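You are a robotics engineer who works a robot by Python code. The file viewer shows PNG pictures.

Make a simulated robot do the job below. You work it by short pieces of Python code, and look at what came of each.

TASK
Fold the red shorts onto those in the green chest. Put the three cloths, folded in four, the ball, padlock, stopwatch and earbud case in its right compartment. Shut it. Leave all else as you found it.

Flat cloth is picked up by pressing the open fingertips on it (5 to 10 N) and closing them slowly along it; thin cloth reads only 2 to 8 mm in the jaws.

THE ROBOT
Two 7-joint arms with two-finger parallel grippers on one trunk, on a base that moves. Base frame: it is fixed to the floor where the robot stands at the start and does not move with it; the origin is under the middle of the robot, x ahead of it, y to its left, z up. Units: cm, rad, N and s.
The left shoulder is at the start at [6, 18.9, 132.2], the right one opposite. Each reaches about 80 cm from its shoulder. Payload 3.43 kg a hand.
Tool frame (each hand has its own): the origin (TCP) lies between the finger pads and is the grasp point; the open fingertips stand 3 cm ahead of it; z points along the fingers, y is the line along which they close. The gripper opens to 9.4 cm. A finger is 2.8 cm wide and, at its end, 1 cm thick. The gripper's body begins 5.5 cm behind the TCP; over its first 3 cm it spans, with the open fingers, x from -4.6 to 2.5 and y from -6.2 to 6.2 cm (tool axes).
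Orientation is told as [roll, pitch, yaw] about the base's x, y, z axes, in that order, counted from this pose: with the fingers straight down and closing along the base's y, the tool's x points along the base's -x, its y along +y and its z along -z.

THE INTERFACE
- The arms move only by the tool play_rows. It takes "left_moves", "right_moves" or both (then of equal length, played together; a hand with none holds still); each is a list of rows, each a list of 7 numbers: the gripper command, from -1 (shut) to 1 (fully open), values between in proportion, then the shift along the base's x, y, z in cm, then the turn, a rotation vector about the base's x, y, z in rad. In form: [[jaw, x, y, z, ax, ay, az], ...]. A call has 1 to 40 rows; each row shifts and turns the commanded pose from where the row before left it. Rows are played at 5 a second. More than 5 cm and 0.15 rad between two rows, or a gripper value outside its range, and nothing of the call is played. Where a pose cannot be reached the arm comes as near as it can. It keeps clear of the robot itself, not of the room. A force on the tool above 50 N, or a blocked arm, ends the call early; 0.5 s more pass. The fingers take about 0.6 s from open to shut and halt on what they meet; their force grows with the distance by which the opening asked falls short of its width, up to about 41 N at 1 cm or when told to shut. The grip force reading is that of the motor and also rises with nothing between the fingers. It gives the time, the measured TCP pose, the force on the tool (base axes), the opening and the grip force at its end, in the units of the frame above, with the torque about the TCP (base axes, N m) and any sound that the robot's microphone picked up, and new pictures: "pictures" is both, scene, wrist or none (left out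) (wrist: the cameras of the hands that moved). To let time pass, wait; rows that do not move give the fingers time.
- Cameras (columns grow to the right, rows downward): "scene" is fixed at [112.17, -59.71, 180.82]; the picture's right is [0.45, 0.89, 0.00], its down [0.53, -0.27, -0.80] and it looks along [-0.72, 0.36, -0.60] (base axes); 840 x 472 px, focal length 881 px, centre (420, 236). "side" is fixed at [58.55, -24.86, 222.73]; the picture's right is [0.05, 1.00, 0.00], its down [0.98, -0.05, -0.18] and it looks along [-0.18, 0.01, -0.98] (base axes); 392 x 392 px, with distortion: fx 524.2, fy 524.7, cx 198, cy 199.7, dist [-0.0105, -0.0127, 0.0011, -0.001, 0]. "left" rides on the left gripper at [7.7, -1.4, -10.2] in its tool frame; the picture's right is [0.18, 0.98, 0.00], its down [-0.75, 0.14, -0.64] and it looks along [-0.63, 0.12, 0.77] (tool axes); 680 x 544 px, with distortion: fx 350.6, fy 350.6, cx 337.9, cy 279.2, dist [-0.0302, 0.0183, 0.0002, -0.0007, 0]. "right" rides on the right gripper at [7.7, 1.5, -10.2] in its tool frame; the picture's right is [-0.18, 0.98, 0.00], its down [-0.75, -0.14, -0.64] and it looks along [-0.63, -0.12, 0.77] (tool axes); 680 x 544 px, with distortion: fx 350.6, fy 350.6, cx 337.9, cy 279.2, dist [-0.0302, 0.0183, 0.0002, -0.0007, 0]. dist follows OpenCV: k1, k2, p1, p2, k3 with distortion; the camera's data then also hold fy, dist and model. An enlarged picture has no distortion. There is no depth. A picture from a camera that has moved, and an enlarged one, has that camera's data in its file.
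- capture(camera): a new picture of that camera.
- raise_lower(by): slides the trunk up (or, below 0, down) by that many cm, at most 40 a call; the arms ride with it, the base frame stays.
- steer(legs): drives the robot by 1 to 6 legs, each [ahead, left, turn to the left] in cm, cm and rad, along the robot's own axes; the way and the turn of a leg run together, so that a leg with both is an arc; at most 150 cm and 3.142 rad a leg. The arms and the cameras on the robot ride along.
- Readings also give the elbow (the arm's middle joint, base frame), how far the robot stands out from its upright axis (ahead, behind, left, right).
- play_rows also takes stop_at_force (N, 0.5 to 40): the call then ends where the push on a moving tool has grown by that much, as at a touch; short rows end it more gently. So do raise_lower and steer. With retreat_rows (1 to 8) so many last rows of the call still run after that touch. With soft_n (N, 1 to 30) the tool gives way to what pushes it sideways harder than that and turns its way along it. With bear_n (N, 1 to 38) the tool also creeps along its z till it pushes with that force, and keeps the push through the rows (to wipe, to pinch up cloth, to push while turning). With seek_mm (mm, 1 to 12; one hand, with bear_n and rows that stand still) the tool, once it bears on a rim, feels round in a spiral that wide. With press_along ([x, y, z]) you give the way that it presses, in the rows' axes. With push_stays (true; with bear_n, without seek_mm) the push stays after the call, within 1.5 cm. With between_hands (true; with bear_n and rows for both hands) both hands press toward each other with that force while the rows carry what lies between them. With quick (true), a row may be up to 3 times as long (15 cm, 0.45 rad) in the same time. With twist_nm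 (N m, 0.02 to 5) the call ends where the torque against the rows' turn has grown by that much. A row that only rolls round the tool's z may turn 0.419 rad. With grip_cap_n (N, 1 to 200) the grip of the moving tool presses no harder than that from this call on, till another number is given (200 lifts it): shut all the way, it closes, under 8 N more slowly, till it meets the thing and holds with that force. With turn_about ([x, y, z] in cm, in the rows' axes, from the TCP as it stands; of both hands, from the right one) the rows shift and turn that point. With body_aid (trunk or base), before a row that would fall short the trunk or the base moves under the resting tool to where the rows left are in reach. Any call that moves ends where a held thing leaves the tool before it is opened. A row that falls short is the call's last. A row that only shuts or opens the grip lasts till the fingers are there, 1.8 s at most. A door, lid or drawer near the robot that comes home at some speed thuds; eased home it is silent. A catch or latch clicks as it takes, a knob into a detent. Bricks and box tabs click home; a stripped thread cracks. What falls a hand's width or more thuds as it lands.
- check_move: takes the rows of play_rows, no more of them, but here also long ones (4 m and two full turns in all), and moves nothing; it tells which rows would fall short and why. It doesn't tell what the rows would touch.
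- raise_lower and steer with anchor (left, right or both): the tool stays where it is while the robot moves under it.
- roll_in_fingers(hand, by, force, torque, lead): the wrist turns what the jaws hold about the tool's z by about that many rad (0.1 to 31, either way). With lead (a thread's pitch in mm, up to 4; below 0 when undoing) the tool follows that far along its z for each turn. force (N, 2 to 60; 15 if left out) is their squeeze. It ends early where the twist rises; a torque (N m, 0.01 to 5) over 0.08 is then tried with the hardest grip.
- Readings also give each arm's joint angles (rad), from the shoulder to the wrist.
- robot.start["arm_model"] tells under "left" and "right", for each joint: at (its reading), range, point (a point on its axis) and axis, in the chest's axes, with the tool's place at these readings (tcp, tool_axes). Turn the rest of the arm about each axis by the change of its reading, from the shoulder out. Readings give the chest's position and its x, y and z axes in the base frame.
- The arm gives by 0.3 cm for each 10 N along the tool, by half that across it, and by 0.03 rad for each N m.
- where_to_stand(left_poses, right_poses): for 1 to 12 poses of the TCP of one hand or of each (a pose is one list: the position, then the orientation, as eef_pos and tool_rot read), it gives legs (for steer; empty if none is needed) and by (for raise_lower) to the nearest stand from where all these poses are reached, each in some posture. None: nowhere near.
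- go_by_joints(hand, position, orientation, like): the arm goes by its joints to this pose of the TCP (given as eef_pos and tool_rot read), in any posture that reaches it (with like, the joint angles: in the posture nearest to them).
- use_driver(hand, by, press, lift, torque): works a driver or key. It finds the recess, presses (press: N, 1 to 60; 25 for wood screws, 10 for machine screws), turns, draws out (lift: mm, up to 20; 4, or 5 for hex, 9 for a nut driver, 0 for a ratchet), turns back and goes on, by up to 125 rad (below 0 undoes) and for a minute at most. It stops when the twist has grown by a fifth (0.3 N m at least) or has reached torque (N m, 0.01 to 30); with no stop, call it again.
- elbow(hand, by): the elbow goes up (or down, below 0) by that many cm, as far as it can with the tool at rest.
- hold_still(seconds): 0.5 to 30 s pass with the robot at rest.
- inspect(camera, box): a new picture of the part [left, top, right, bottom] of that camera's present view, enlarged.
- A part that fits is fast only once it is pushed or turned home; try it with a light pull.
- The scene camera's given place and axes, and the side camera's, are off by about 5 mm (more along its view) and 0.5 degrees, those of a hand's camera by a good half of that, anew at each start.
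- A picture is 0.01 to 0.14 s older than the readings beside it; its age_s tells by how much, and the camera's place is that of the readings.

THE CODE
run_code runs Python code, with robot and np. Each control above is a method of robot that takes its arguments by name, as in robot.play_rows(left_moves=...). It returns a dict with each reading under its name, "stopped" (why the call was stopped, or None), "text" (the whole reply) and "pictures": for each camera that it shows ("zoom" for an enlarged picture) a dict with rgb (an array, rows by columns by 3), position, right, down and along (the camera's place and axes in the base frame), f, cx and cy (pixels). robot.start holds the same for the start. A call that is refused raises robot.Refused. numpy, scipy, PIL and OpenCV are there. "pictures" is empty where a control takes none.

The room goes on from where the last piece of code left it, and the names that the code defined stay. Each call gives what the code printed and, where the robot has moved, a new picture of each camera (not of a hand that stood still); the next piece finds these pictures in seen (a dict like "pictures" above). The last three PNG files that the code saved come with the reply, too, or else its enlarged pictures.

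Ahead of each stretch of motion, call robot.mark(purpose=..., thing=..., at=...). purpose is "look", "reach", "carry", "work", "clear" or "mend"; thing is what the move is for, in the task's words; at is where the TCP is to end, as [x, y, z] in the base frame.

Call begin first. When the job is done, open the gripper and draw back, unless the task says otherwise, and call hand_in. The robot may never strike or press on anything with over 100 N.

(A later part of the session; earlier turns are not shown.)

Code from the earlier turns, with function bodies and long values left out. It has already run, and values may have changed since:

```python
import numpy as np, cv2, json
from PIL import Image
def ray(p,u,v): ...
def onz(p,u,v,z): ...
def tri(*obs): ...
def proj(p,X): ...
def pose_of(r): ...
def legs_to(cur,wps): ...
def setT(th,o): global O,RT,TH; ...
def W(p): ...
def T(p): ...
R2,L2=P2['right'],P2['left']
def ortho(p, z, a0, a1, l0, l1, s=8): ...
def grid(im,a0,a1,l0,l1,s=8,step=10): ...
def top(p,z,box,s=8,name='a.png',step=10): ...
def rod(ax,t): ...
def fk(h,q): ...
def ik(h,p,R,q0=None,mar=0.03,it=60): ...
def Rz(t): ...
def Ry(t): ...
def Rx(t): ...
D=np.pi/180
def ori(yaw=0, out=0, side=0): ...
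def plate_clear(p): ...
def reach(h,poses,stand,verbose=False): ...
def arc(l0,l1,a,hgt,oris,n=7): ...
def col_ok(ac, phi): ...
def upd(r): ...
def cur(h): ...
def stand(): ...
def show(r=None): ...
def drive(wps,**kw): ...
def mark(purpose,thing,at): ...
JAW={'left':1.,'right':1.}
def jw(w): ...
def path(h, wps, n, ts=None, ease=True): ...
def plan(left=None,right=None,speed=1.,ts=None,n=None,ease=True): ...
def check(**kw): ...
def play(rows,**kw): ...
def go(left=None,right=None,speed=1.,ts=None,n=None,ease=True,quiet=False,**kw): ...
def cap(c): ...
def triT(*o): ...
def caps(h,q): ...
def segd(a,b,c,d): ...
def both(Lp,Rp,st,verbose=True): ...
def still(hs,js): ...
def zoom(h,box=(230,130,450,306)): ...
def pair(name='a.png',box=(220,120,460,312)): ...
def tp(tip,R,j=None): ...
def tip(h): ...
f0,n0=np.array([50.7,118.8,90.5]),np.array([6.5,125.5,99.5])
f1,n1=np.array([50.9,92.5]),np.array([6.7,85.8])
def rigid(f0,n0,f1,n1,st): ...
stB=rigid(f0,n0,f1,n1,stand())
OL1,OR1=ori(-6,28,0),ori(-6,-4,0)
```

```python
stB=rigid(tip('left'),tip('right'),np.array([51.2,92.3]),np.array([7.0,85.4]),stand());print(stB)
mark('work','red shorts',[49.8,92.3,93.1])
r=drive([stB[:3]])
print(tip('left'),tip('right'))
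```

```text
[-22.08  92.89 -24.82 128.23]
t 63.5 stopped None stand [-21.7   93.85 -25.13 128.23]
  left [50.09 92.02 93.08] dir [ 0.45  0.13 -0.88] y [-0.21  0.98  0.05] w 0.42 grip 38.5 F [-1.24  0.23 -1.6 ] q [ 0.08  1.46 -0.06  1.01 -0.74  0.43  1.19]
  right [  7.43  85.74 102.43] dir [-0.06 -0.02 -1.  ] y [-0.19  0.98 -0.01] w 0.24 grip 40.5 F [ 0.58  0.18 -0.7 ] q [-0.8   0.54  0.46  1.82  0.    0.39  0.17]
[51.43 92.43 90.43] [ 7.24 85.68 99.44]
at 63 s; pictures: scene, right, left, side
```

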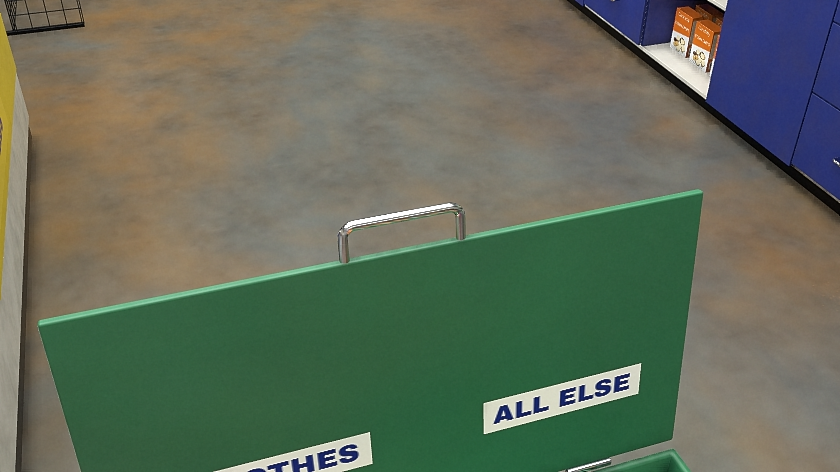

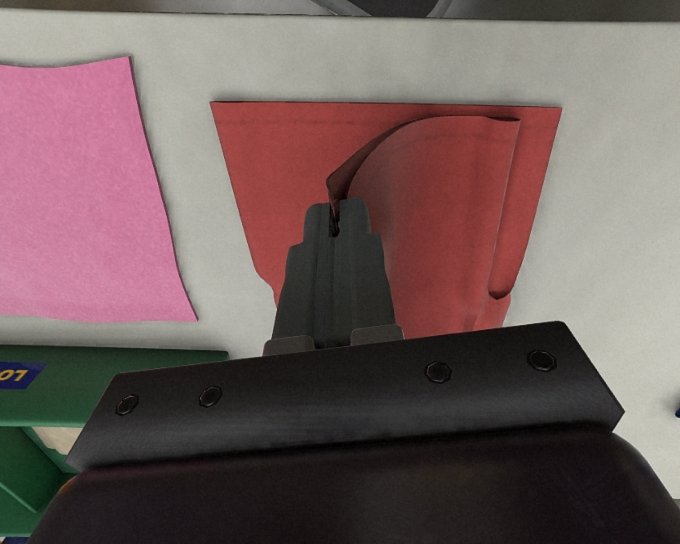

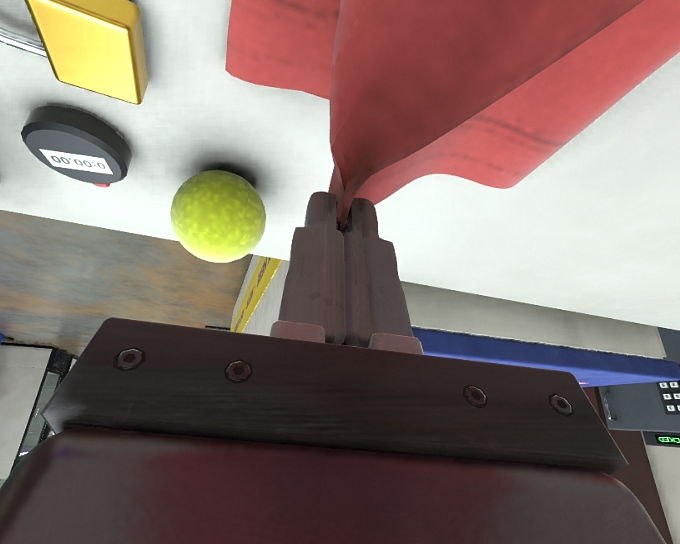

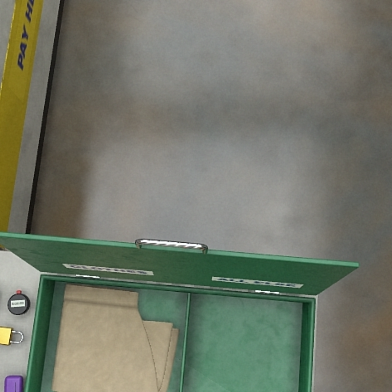

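```python
P7=dict(seen)
_=top(P7['left'],82,(35,70,70,115),20,'a.png',5);_=top(P7['right'],82,(-5,40,65,115),18,'b.png',5)
```

```text
at 63 s; pictures: a.png, b.png
```

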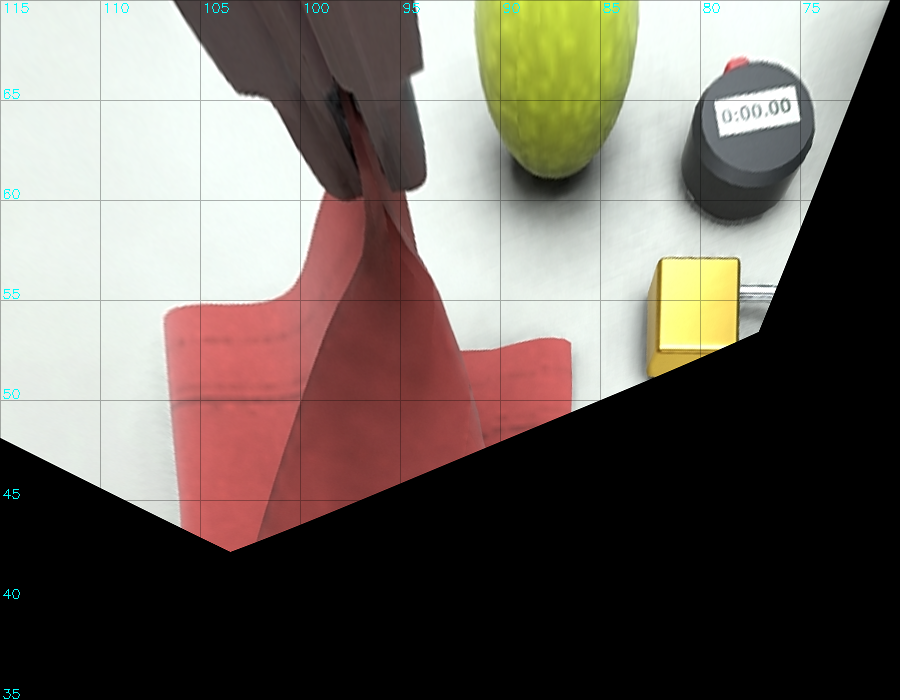

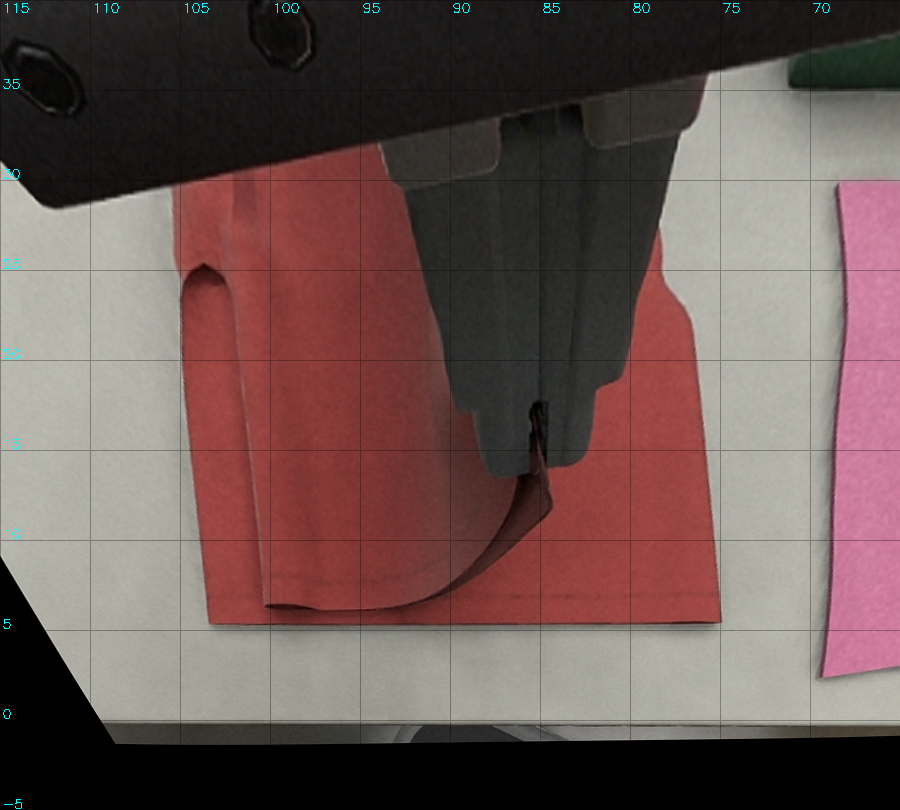

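```python
sd=cap('side')
zs=robot.inspect(camera='side',box=[0,240,200,392])['pictures']['zoom']
zs2=robot.inspect(camera='side',box=[160,240,360,392])['pictures']['zoom']
_=top(zs,92,(50,80,30,95),16,'a.png',5);_=top(zs2,92,(50,80,-10,45),16,'b.png',5)
Image.fromarray(np.vstack([grid(ortho(L2,92,30,60,0,80,s=14),30,60,0,80,s=14,step=5),grid(ortho(R2,92,30,60,0,80,s=14),30,60,0,80,s=14,step=5)])).save('c.png')
```

```text
at 63 s; pictures: a.png, b.png, c.png
```

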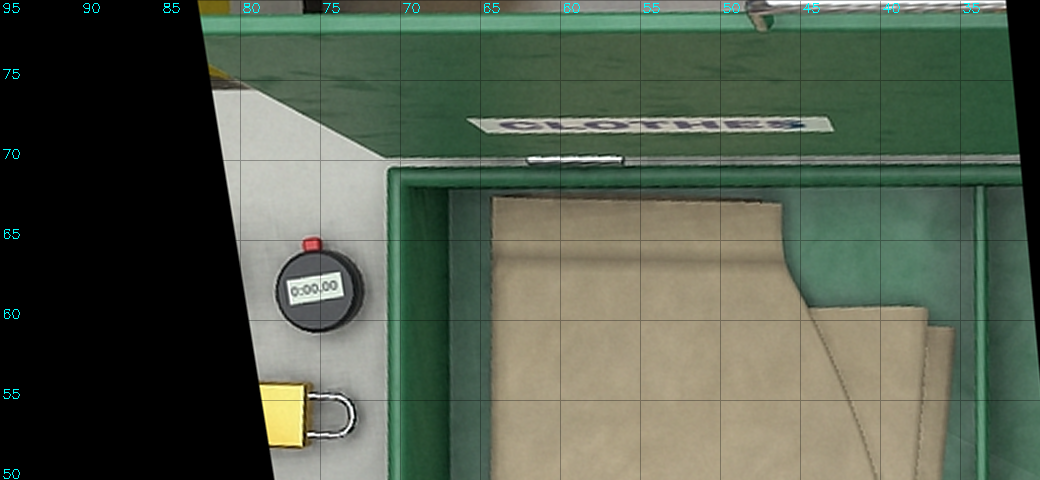

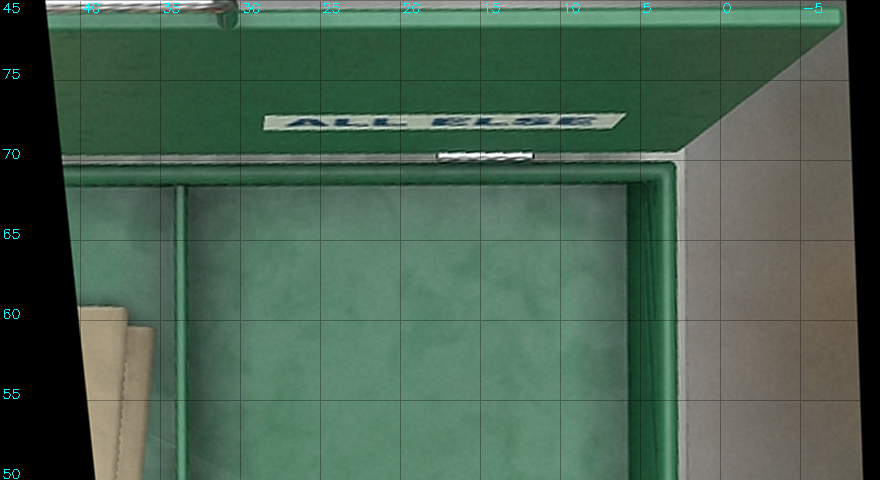

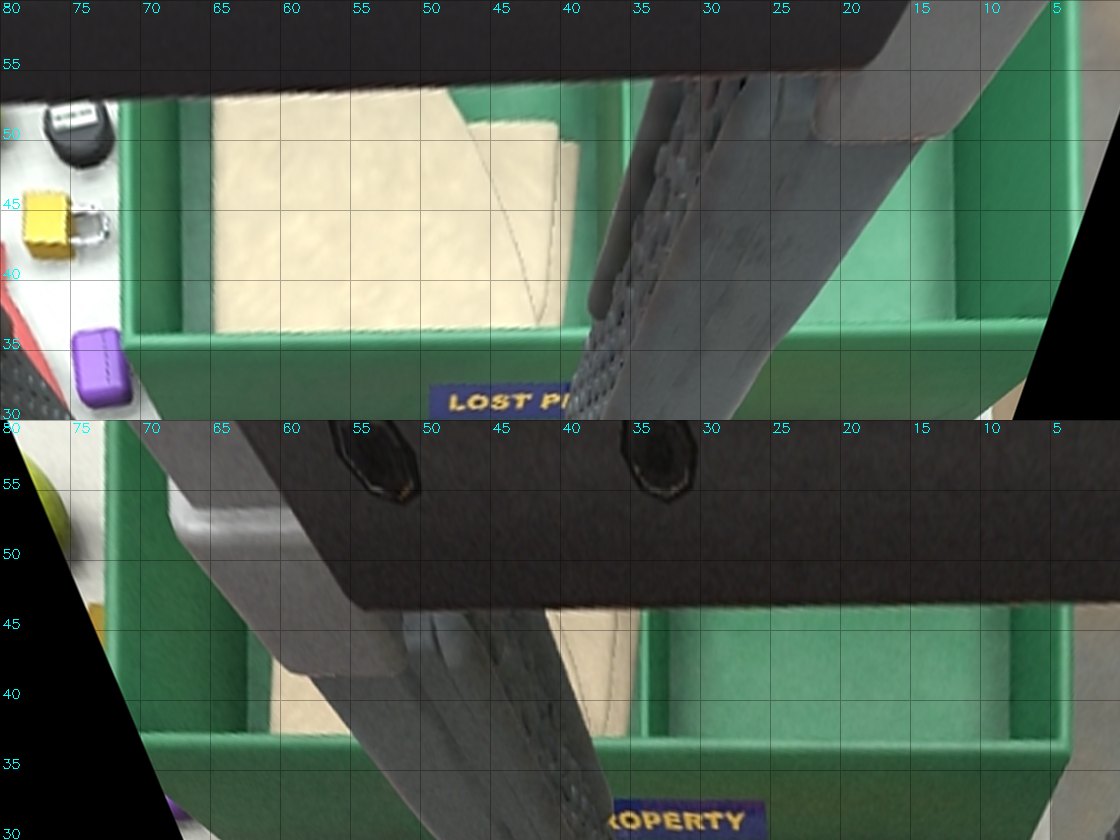

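```python
Lw=[tp([51.6,89.6,85.5],ori(-4,32,14))];Rw=[tp([6.6,81,93],ori(-3,-4,25)),tp([6.2,77.8,87],ori(-6,-4,42))]
check(left=Lw,right=Rw)
mark('work','red shorts',Lw[-1][0])
r=go(left=Lw,right=Rw,speed=.8)
print(tip('left'),tip('right'))
```

```text
rows 8
every row is in reach
t 65.9 stopped None stand [-21.7   93.86 -25.13 128.23]
  left [49.92 88.9  88.  ] dir [ 0.53  0.2  -0.82] y [0.06 0.96 0.28] w 0.42 grip 38.6 F [-3.49 -0.28 -1.5 ] q [-0.01  1.7  -0.08  0.76 -0.96  0.53  1.1 ]
  right [ 6.41 75.72 89.21] dir [-0.06  0.67 -0.74] y [0.1  0.75 0.66] w 0.24 grip 40.7 F [ 2.68  1.08 -0.6 ] q [-0.09  0.91  0.89  1.22  1.02  0.79 -1.24]
  > left joints allow a turn about the tool's z of: [4.014, -2.094]
  > right joints allow a turn about the tool's z of: [4.363, -1.92]
[51.51 89.51 85.53] [ 6.23 77.72 86.98]
at 66 s; pictures: scene, right, left, side
```

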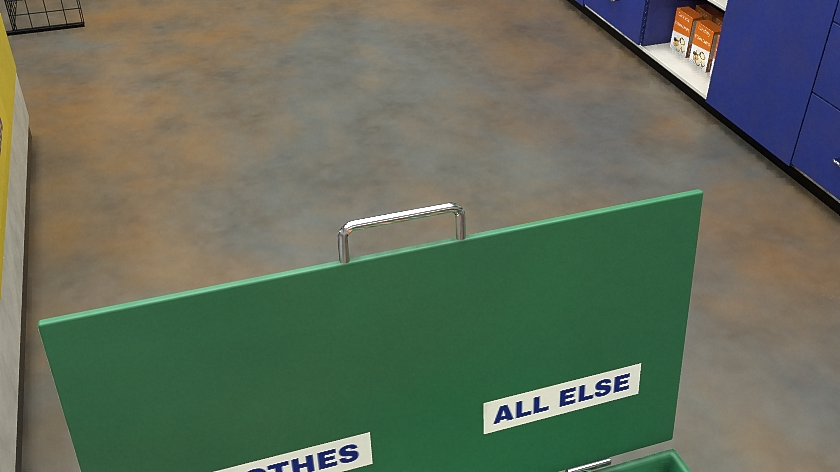

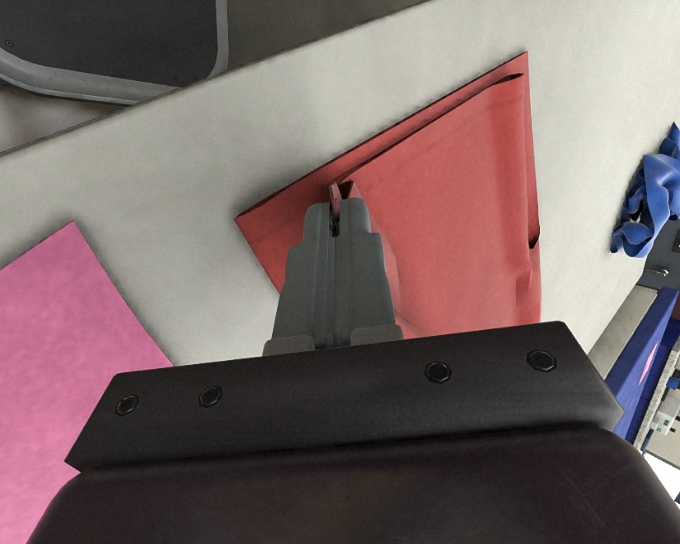

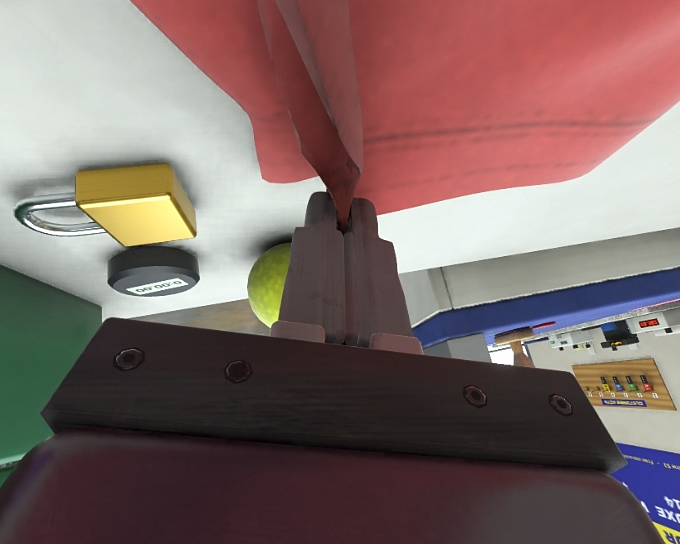

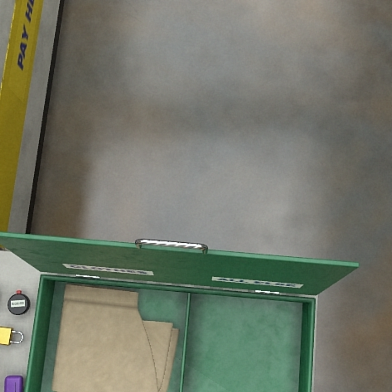

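```python
Lw=[tp([50.9,88.8,83.6],ori(-4,32,14))];Rw=[tp([6.7,76.3,84.0],ori(-6,-4,42))]
mark('work','red shorts',Lw[-1][0])
r=go(left=Lw,right=Rw,n=4)
r=play(still(['left','right'],[jw(2.2)]));show()
pair()
```

```text
t 67.5 stopped None stand [-21.7   93.86 -25.13 128.23]
  left [49.38 88.23 86.11] dir [ 0.53  0.2  -0.82] y [0.06 0.96 0.28] w 0.42 grip 38.4 F [-1.21  0.74 -0.6 ] q [-0.03  1.78 -0.1   0.68 -0.94  0.55  1.09]
  right [ 6.86 74.32 86.22] dir [-0.08  0.67 -0.74] y [0.1  0.75 0.66] w 0.24 grip 40.6 F [0.45 0.37 0.  ] q [-0.06  1.06  0.83  1.1   0.95  0.81 -1.2 ]
  > left joints allow a turn about the tool's z of: [4.014, -2.094]
  > right joints allow a turn about the tool's z of: [4.363, -1.92]
t 72.7 stopped None stand [-21.7   93.86 -25.13 128.23]
  left [49.36 88.22 86.07] dir [ 0.53  0.2  -0.82] y [0.06 0.96 0.28] w 2.22 grip 0.4 F [-0.68  0.51 -1.6 ] q [-0.03  1.78 -0.1   0.67 -0.94  0.55  1.09]
  right [ 6.86 74.31 86.24] dir [-0.08  0.67 -0.74] y [0.1  0.74 0.66] w 2.25 grip 0.0 F [-0.1  -0.01 -0.1 ] q [-0.06  1.06  0.83  1.1   0.95  0.81 -1.2 ]
  > left joints allow a turn about the tool's z of: [4.014, -2.094]
  > right joints allow a turn about the tool's z of: [4.363, -1.92]
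at 73 s; pictures: scene, right, left, side, a.png
```

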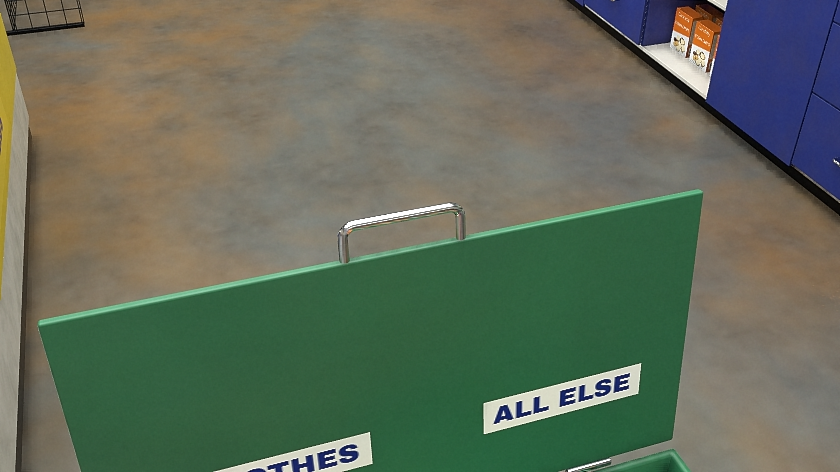

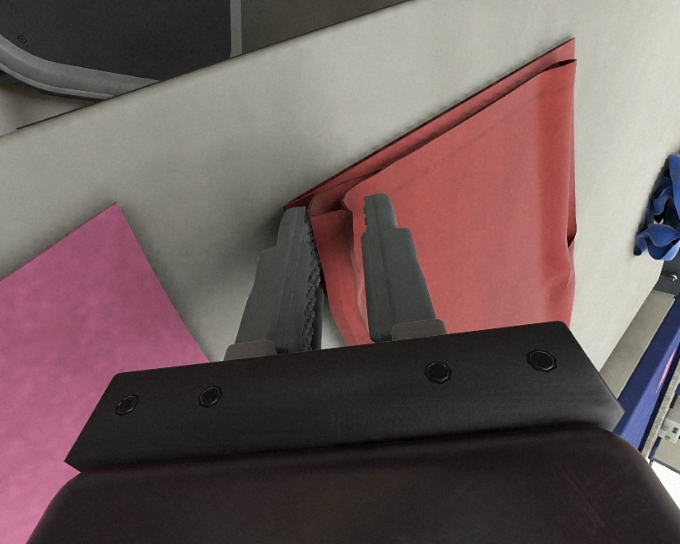

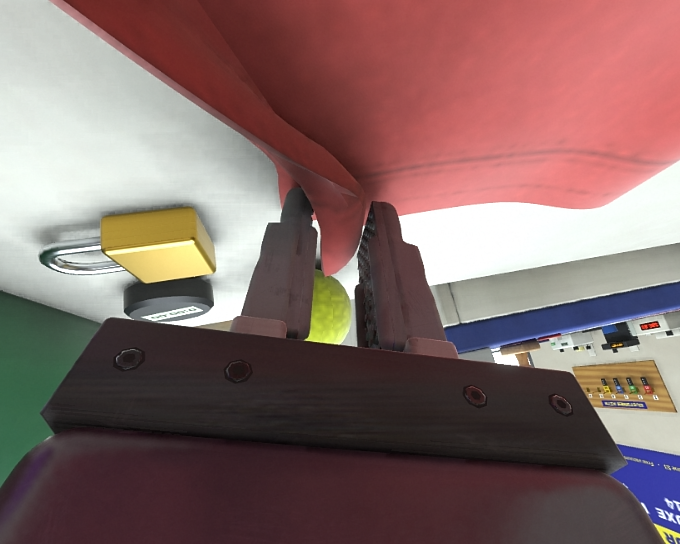

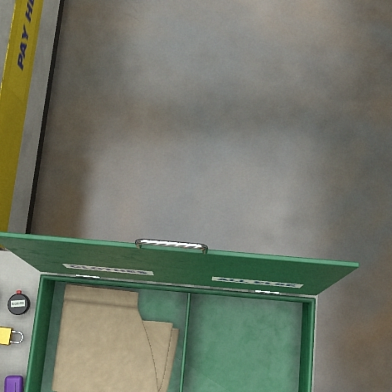

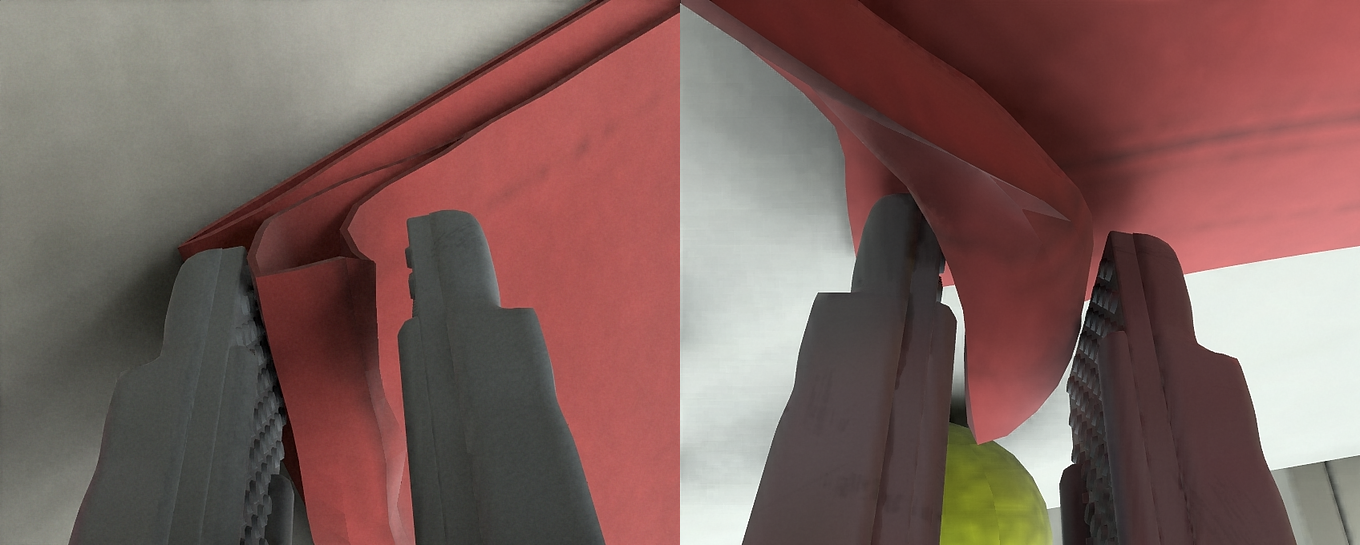

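```python
def rel(st,p,R):
    # pose given in table frame for stand st -> same robot-relative pose at the present stand
    s=stand();M=Rz((s[2]-st[2])*D);q=M@(np.array(p,float)-[st[0],st[1],0])+[s[0],s[1],0];return q,M@R
stC=(-13,91,0)
pl,Rl=rel(stC,[28.5,106,106],ori(-90));pr,Rr_=rel(stC,[28.5,76,106],ori(90))
mark('clear','red shorts',pl)
r=go(left=[tp([50.7,87.2,84.6],ori(-4,32,14)),tp([49.5,86,90],ori(-4,30,12))],right=[tp([6.7,73,83.8],ori(-6,-4,42)),tp([6.7,70,87],ori(-6,-4,38))],ts=[.5,1],n=6,quiet=True)
Lw=[([38,89,102],ori(-50,18,5),jw(4)),(pl,Rl,jw(5))];Rw=[([9,66,99],ori(25,0,18),jw(4)),(pr,Rr_,jw(5))]
check(left=Lw,right=Rw)
r=go(left=Lw,right=Rw)
mark('reach','red shorts',[28.5,106,106])
r=drive([stC])
P8={h:cap(h) for h in('left','right')}
_=top(P8['left'],82.3,(-5,60,60,120),14,'a.png',5);_=top(P8['right'],82.3,(-5,60,60,120),14,'b.png',5)
```

```text
rows 18
every row is in reach
t 78.6 stopped None stand [-21.7   93.86 -25.13 128.24]
  left [ 22.27  89.94 106.01] dir [-0. -0. -1.] y [ 0.91 -0.42  0.  ] w 4.83 grip 0.1 F [-0.06 -0.31 -0.5 ] q [-0.09  0.68  0.01  2.09  0.01  0.36 -1.49]
  right [  9.46  62.63 105.93] dir [ 0.  0. -1.] y [-0.91  0.42  0.  ] w 5.01 grip 0.1 F [ 0.16  0.32 -0.1 ] q [-0.13  0.26  0.79  1.59  0.    0.5  -1.45]
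  > left joints allow a turn about the tool's z of: [1.571, -4.363]
  > right joints allow a turn about the tool's z of: [4.363, -1.571]
t 80.7 stopped None stand [-13.31  90.01   0.2  128.23]
  left [ 28.51 106.19 105.95] dir [-0. -0. -1.] y [ 1.  0. -0.] w 4.83 grip 0.1 F [ 0.03 -0.2  -0.3 ] q [-0.09  0.68  0.01  2.09  0.01  0.36 -1.49]
  right [ 28.51  76.11 105.92] dir [-0. -0. -1.] y [-1.   -0.01  0.  ] w 5.01 grip 0.1 F [-0.14  0.28  0.1 ] q [-0.13  0.26  0.79  1.58  0.    0.51 -1.45]
at 81 s; pictures: scene, right, left, side, a.png, b.png
```

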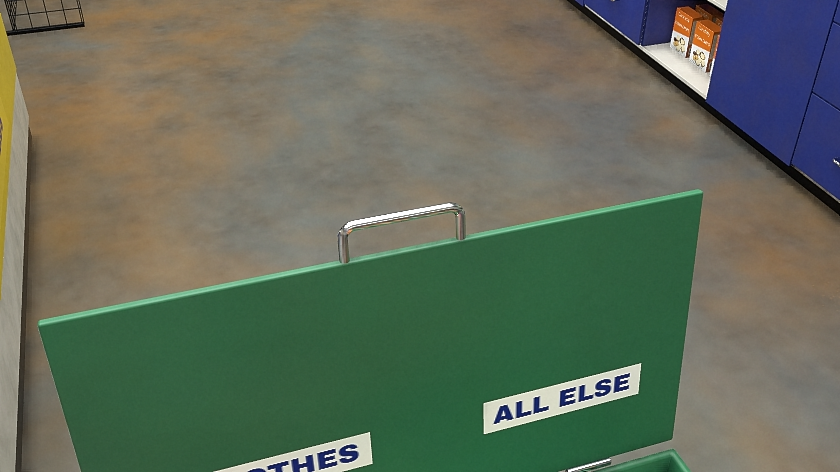

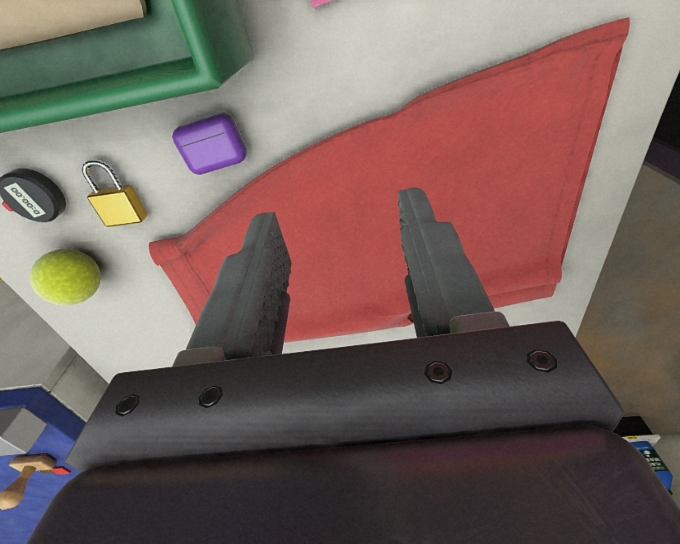

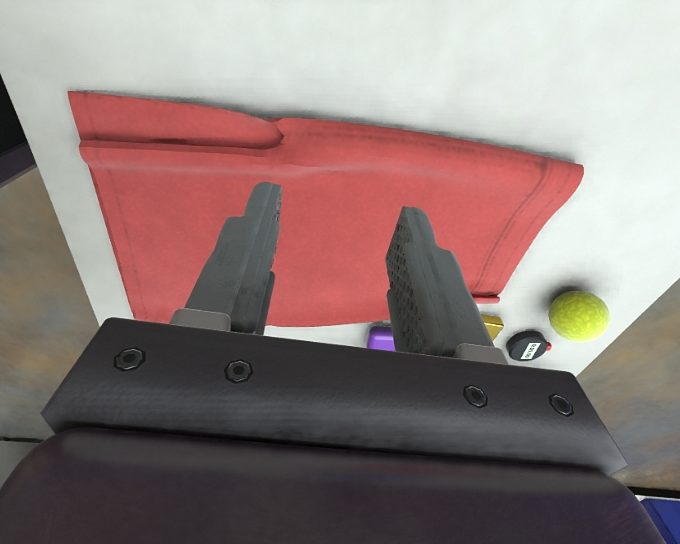

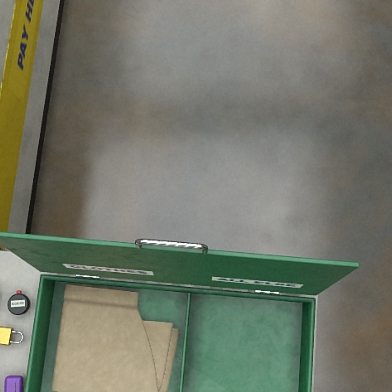

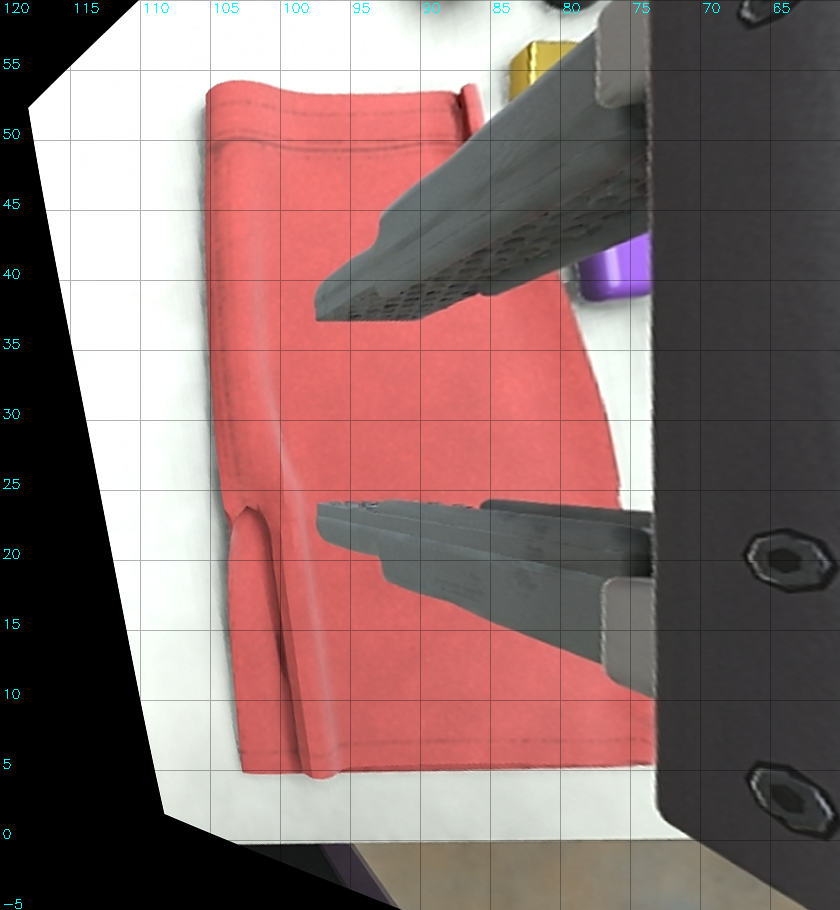

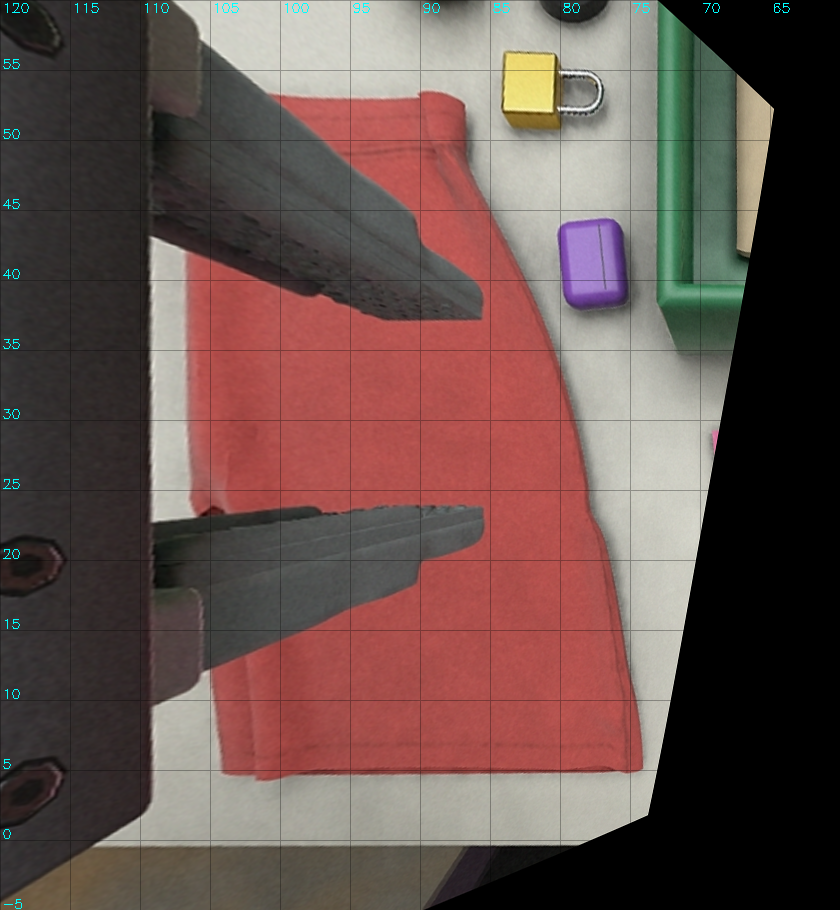

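```python
mark('reach','red shorts',[29.3,102.3,85.5])
r=go(left=[([29.3,102.3,86.6],ori(-90),jw(7))],right=[([29.3,80.8,86.6],ori(90),jw(7))])
def press(hs,f=7,n=6):
    rows={h+'_moves':[[JAW[h],0,0,0,0,0,0]]*n for h in hs}
    r=play(rows,bear_n=f,press_along=[0,0,-1]);show();return r
def shut(hs,f=7,n=8):
    rows={h+'_moves':[[float(j),0,0,-0.02,0,0,0] for j in list(np.linspace(JAW[h],-1,n+1)[1:])+[-1,-1]] for h in hs}
    r=play(rows,bear_n=f,press_along=[0,0,-1]);show();return r
r=press(['left','right'],8)
```

```text
t 82.8 stopped None stand [-13.31  90.01   0.2  128.23]
  left [ 29.13 102.33  86.62] dir [ 0.  0. -1.] y [1. 0. 0.] w 6.81 grip 0.1 F [-0.3  -0.04 -0.3 ] q [-0.2   1.21  0.15  1.7  -0.05  0.08 -1.33]
  right [29.16 80.83 86.64] dir [ 0. -0. -1.] y [-1.  0. -0.] w 7.11 grip 0.1 F [ 0.27  0.24 -0.3 ] q [-0.25  0.87  0.85  1.18 -0.02  0.24 -1.3 ]
  > left joints allow a turn about the tool's z of: [1.745, -4.363]
  > right joints allow a turn about the tool's z of: [4.189, -1.571]
t 85.0 stopped None stand [-13.31  90.01   0.2  128.23]
  left [ 29.17 102.28  85.4 ] dir [-0.  0. -1.] y [ 1.  0. -0.] w 7.08 grip 0.1 F [ 0.27 -0.47  5.2 ] q [-0.2   1.25  0.15  1.66 -0.04  0.08 -1.34]
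  right [29.26 80.83 85.27] dir [-0. -0. -1.] y [-1.  0.  0.] w 6.81 grip 1.0 F [-0.92  0.78  4.5 ] q [-0.25  0.93  0.83  1.14 -0.01  0.24 -1.31]
  > left joints allow a turn about the tool's z of: [1.745, -4.538]
  > right joints allow a turn about the tool's z of: [4.363, -1.571]
at 85 s; pictures: scene, right, left, side
```

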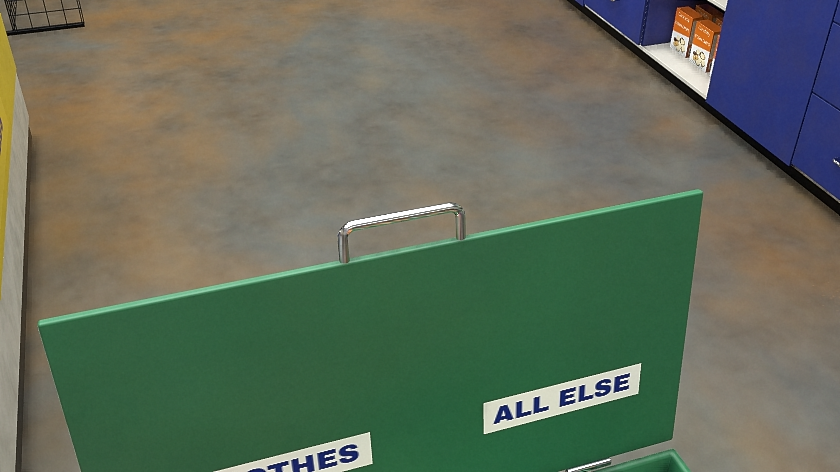

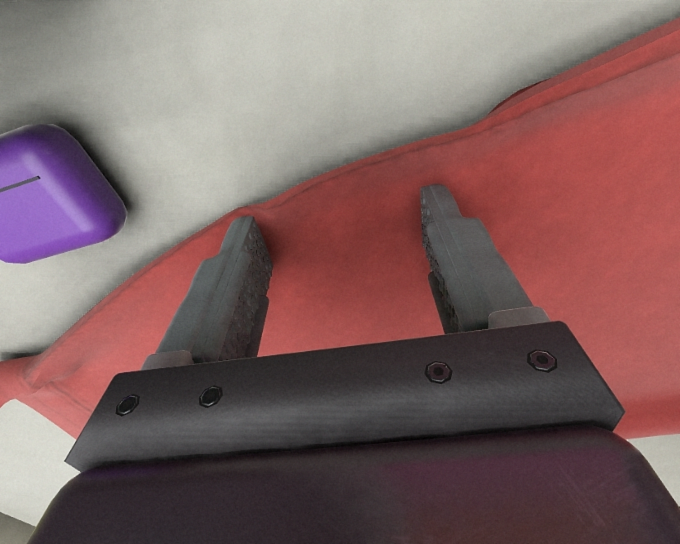

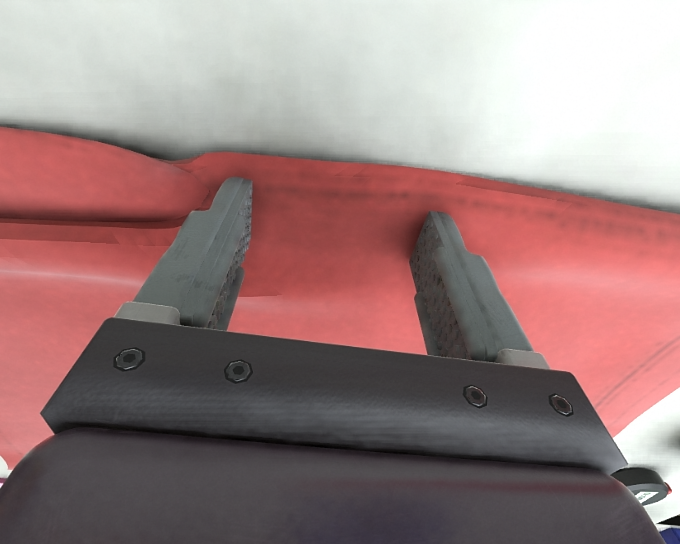

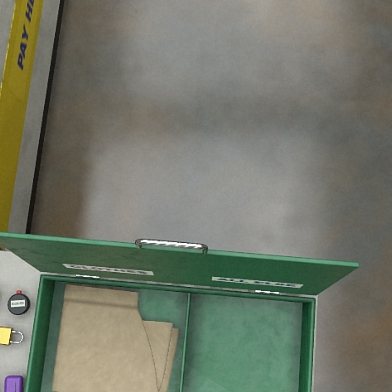

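```python
mark('work','red shorts',[29.3,102.3,85.4])
r=shut(['left','right'],7,10)
pair(box=(190,80,490,320))
```

```text
t 90.7 stopped None stand [-13.31  90.01   0.2  128.23]
  left [ 29.16 102.24  85.64] dir [ 0.  0. -1.] y [ 1. -0.  0.] w 0.84 grip 28.8 F [-1.46 -3.33  7.4 ] q [-0.19  1.24  0.15  1.67 -0.02  0.08 -1.36]
  right [29.3  80.85 85.29] dir [ 0. -0. -1.] y [-1.  0. -0.] w 0.75 grip 29.6 F [-1.41  1.42  7.2 ] q [-0.25  0.93  0.83  1.14 -0.01  0.24 -1.31]
  > left joints allow a turn about the tool's z of: [1.745, -4.363]
  > right joints allow a turn about the tool's z of: [4.363, -1.571]
at 91 s; pictures: scene, right, left, side, a.png
```

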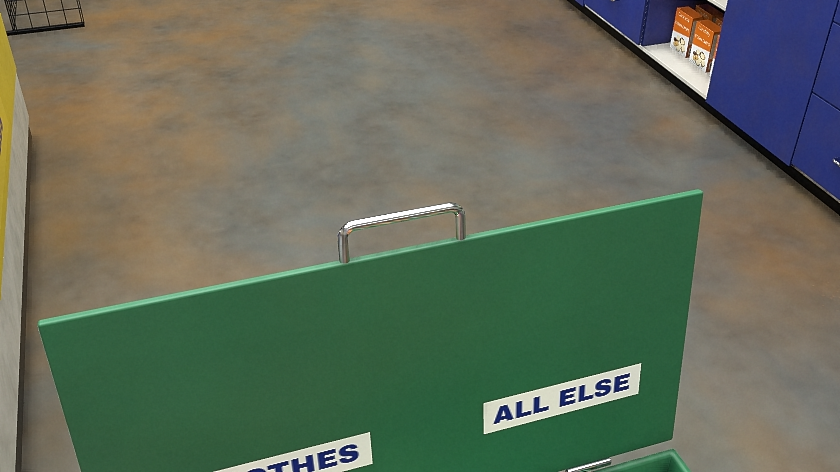

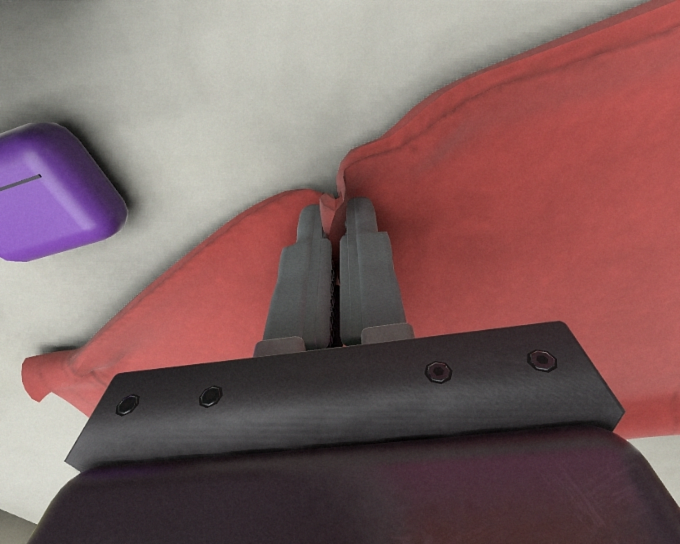

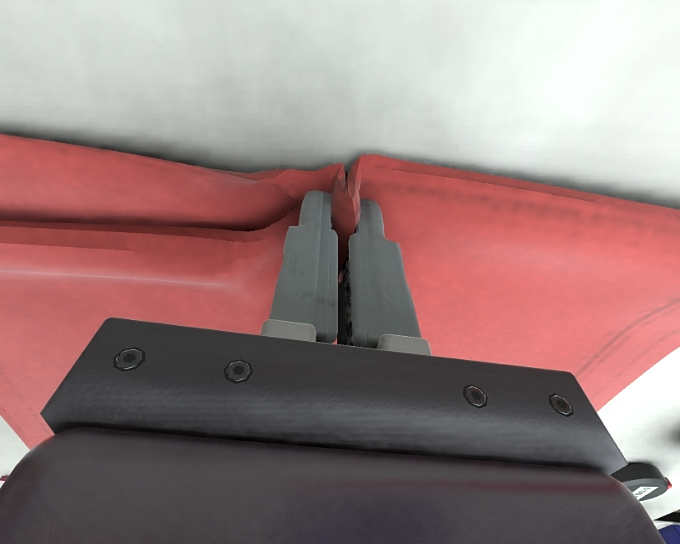

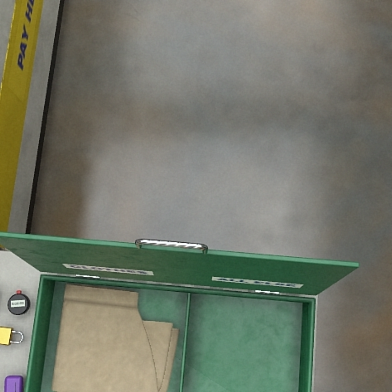

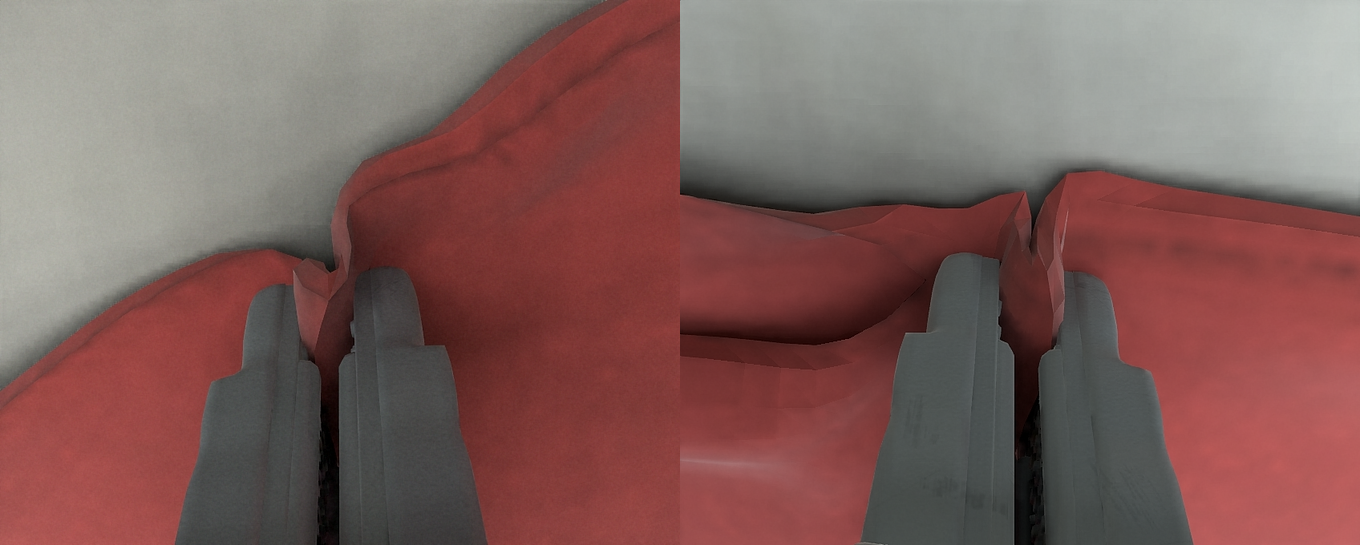

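```python
mark('carry','red shorts',[29.3,102.3,98])
r=go(left=[([29.3,102.3,98],None,-1)],right=[([29.3,80.8,98],None,-1)],speed=.6)
```

```text
t 93.1 stopped None stand [-13.31  90.01   0.2  128.24]
  left [ 29.38 102.36  97.62] dir [ 0. -0. -1.] y [ 1. -0.  0.] w 0.81 grip 27.9 F [-0.26 -1.05 -0.9 ] q [-0.19  0.89  0.13  1.91 -0.01  0.22 -1.38]
  right [29.17 80.75 97.68] dir [ 0. -0. -1.] y [-1.  0. -0.] w 0.72 grip 28.3 F [ 0.05  1.12 -1.  ] q [-0.25  0.52  0.82  1.42 -0.01  0.37 -1.31]
  > left joints allow a turn about the tool's z of: [1.571, -4.363]
  > right joints allow a turn about the tool's z of: [4.189, -1.571]
at 93 s; pictures: scene, right, left, side
```

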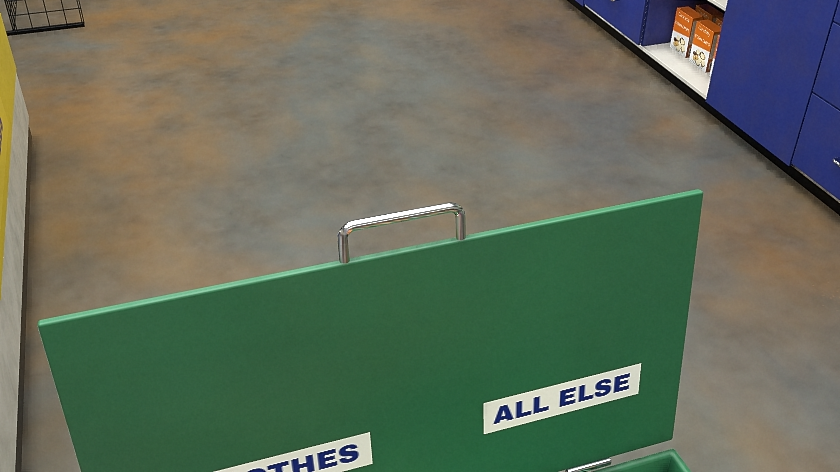

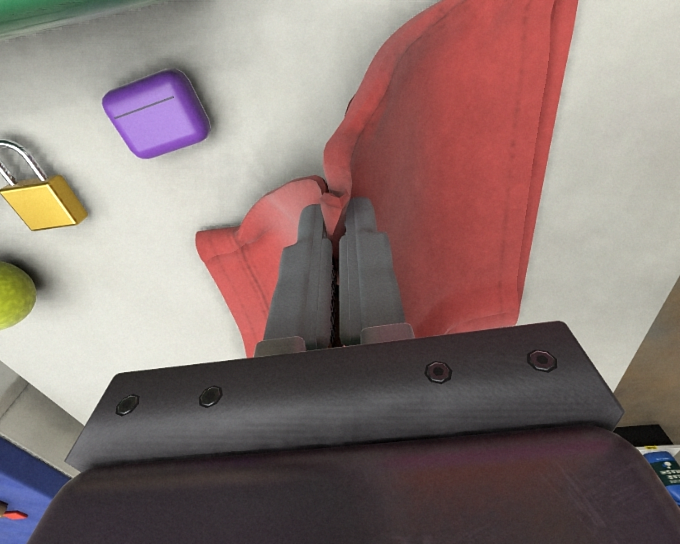

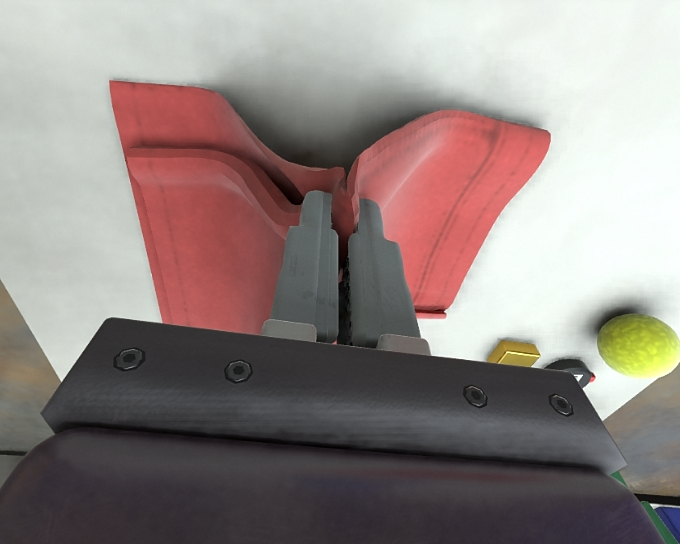

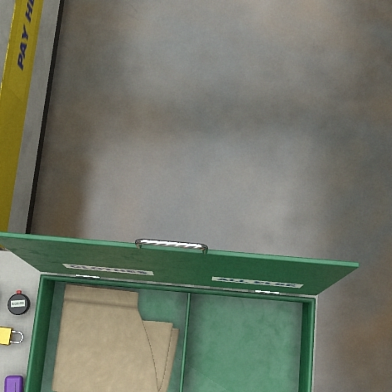

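```python
stD=(-6,53.5,0,128.2)
for tl in (25,):
  both([tp([65,64.3,106],ori(-90,tl))[:2],tp([58,64.3,116],ori(-90,tl))[:2],tp([44,64.3,85.5],ori(-90,10))[:2]],[tp([65,42.8,106],ori(90,tl))[:2],tp([58,42.8,116],ori(90,tl))[:2],tp([44,42.8,85.5],ori(90,10))[:2]],stD)
Lw=[([29.3,102.3,109],None,-1),tp([33,100.8,117],ori(-90,8),-1)];Rw=[([29.3,80.8,109],None,-1),tp([33,79.3,117],ori(90,8),-1)]
check(left=Lw,right=Rw)
mark('carry','red shorts',[40,64.3,120])
r=go(left=Lw,right=Rw,speed=.8)
r=drive([stD[:3]])
```

```text
[ 63.73  64.3  108.72] [ 63.73  42.8  108.72] err 0.02 0.01 plate 30.5 29.4 arms 12.3 [-0.15  1.25 -0.2   1.05 -0.11  0.61 -1.35] [-0.15  1.04  0.32  0.67 -0.1   0.68 -1.36]
[ 56.73  64.3  118.72] [ 56.73  42.8  118.72] err 0.01 0.01 plate 32.5 31.0 arms 12.3 [-0.17  0.84 -0.18  1.49 -0.13  0.56 -1.3 ] [-0.17  0.53  0.51  1.04 -0.12  0.65 -1.33]
[43.48 64.3  88.45] [43.48 42.8  88.45] err 0.02 0.00 plate 22.7 20.5 arms 12.3 [-0.2   1.16  0.23  1.51 -0.42  0.08 -0.96] [-0.2   0.9   0.81  1.06 -0.17  0.21 -1.21]
rows 7
every row is in reach
t 95.8 stopped None stand [-13.31  90.01   0.2  128.23]
  left [ 32.64 100.78 119.96] dir [ 0.13 -0.   -0.99] y [0.99 0.   0.13] w 0.81 grip 27.5 F [-0.46 -1.07 -1.7 ] q [-0.23  0.43 -0.06  1.95 -0.04  0.69 -1.31]
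  right [ 32.58  79.32 119.98] dir [ 0.13  0.   -0.99] y [-0.99 -0.01 -0.13] w 0.72 grip 28.4 F [-0.12  0.89 -1.3 ] q [-0.21  0.1   0.58  1.56 -0.04  0.78 -1.34]
  > left joints allow a turn about the tool's z of: [1.571, -4.189]
  > right joints allow a turn about the tool's z of: [4.189, -1.571]
t 98.4 stopped None stand [ -5.68  53.34   0.37 128.23]
  left [ 39.92  64.36 119.96] dir [ 0.13 -0.   -0.99] y [0.99 0.   0.13] w 0.81 grip 27.4 F [-0.2  -0.73 -1.8 ] q [-0.23  0.43 -0.06  1.95 -0.04  0.69 -1.31]
  right [ 39.89  42.89 120.06] dir [ 0.14 -0.   -0.99] y [-0.99 -0.01 -0.14] w 0.72 grip 27.8 F [-0.25  1.08 -1.2 ] q [-0.21  0.09  0.58  1.57 -0.04  0.77 -1.34]
at 98 s; pictures: scene, right, left, side
```

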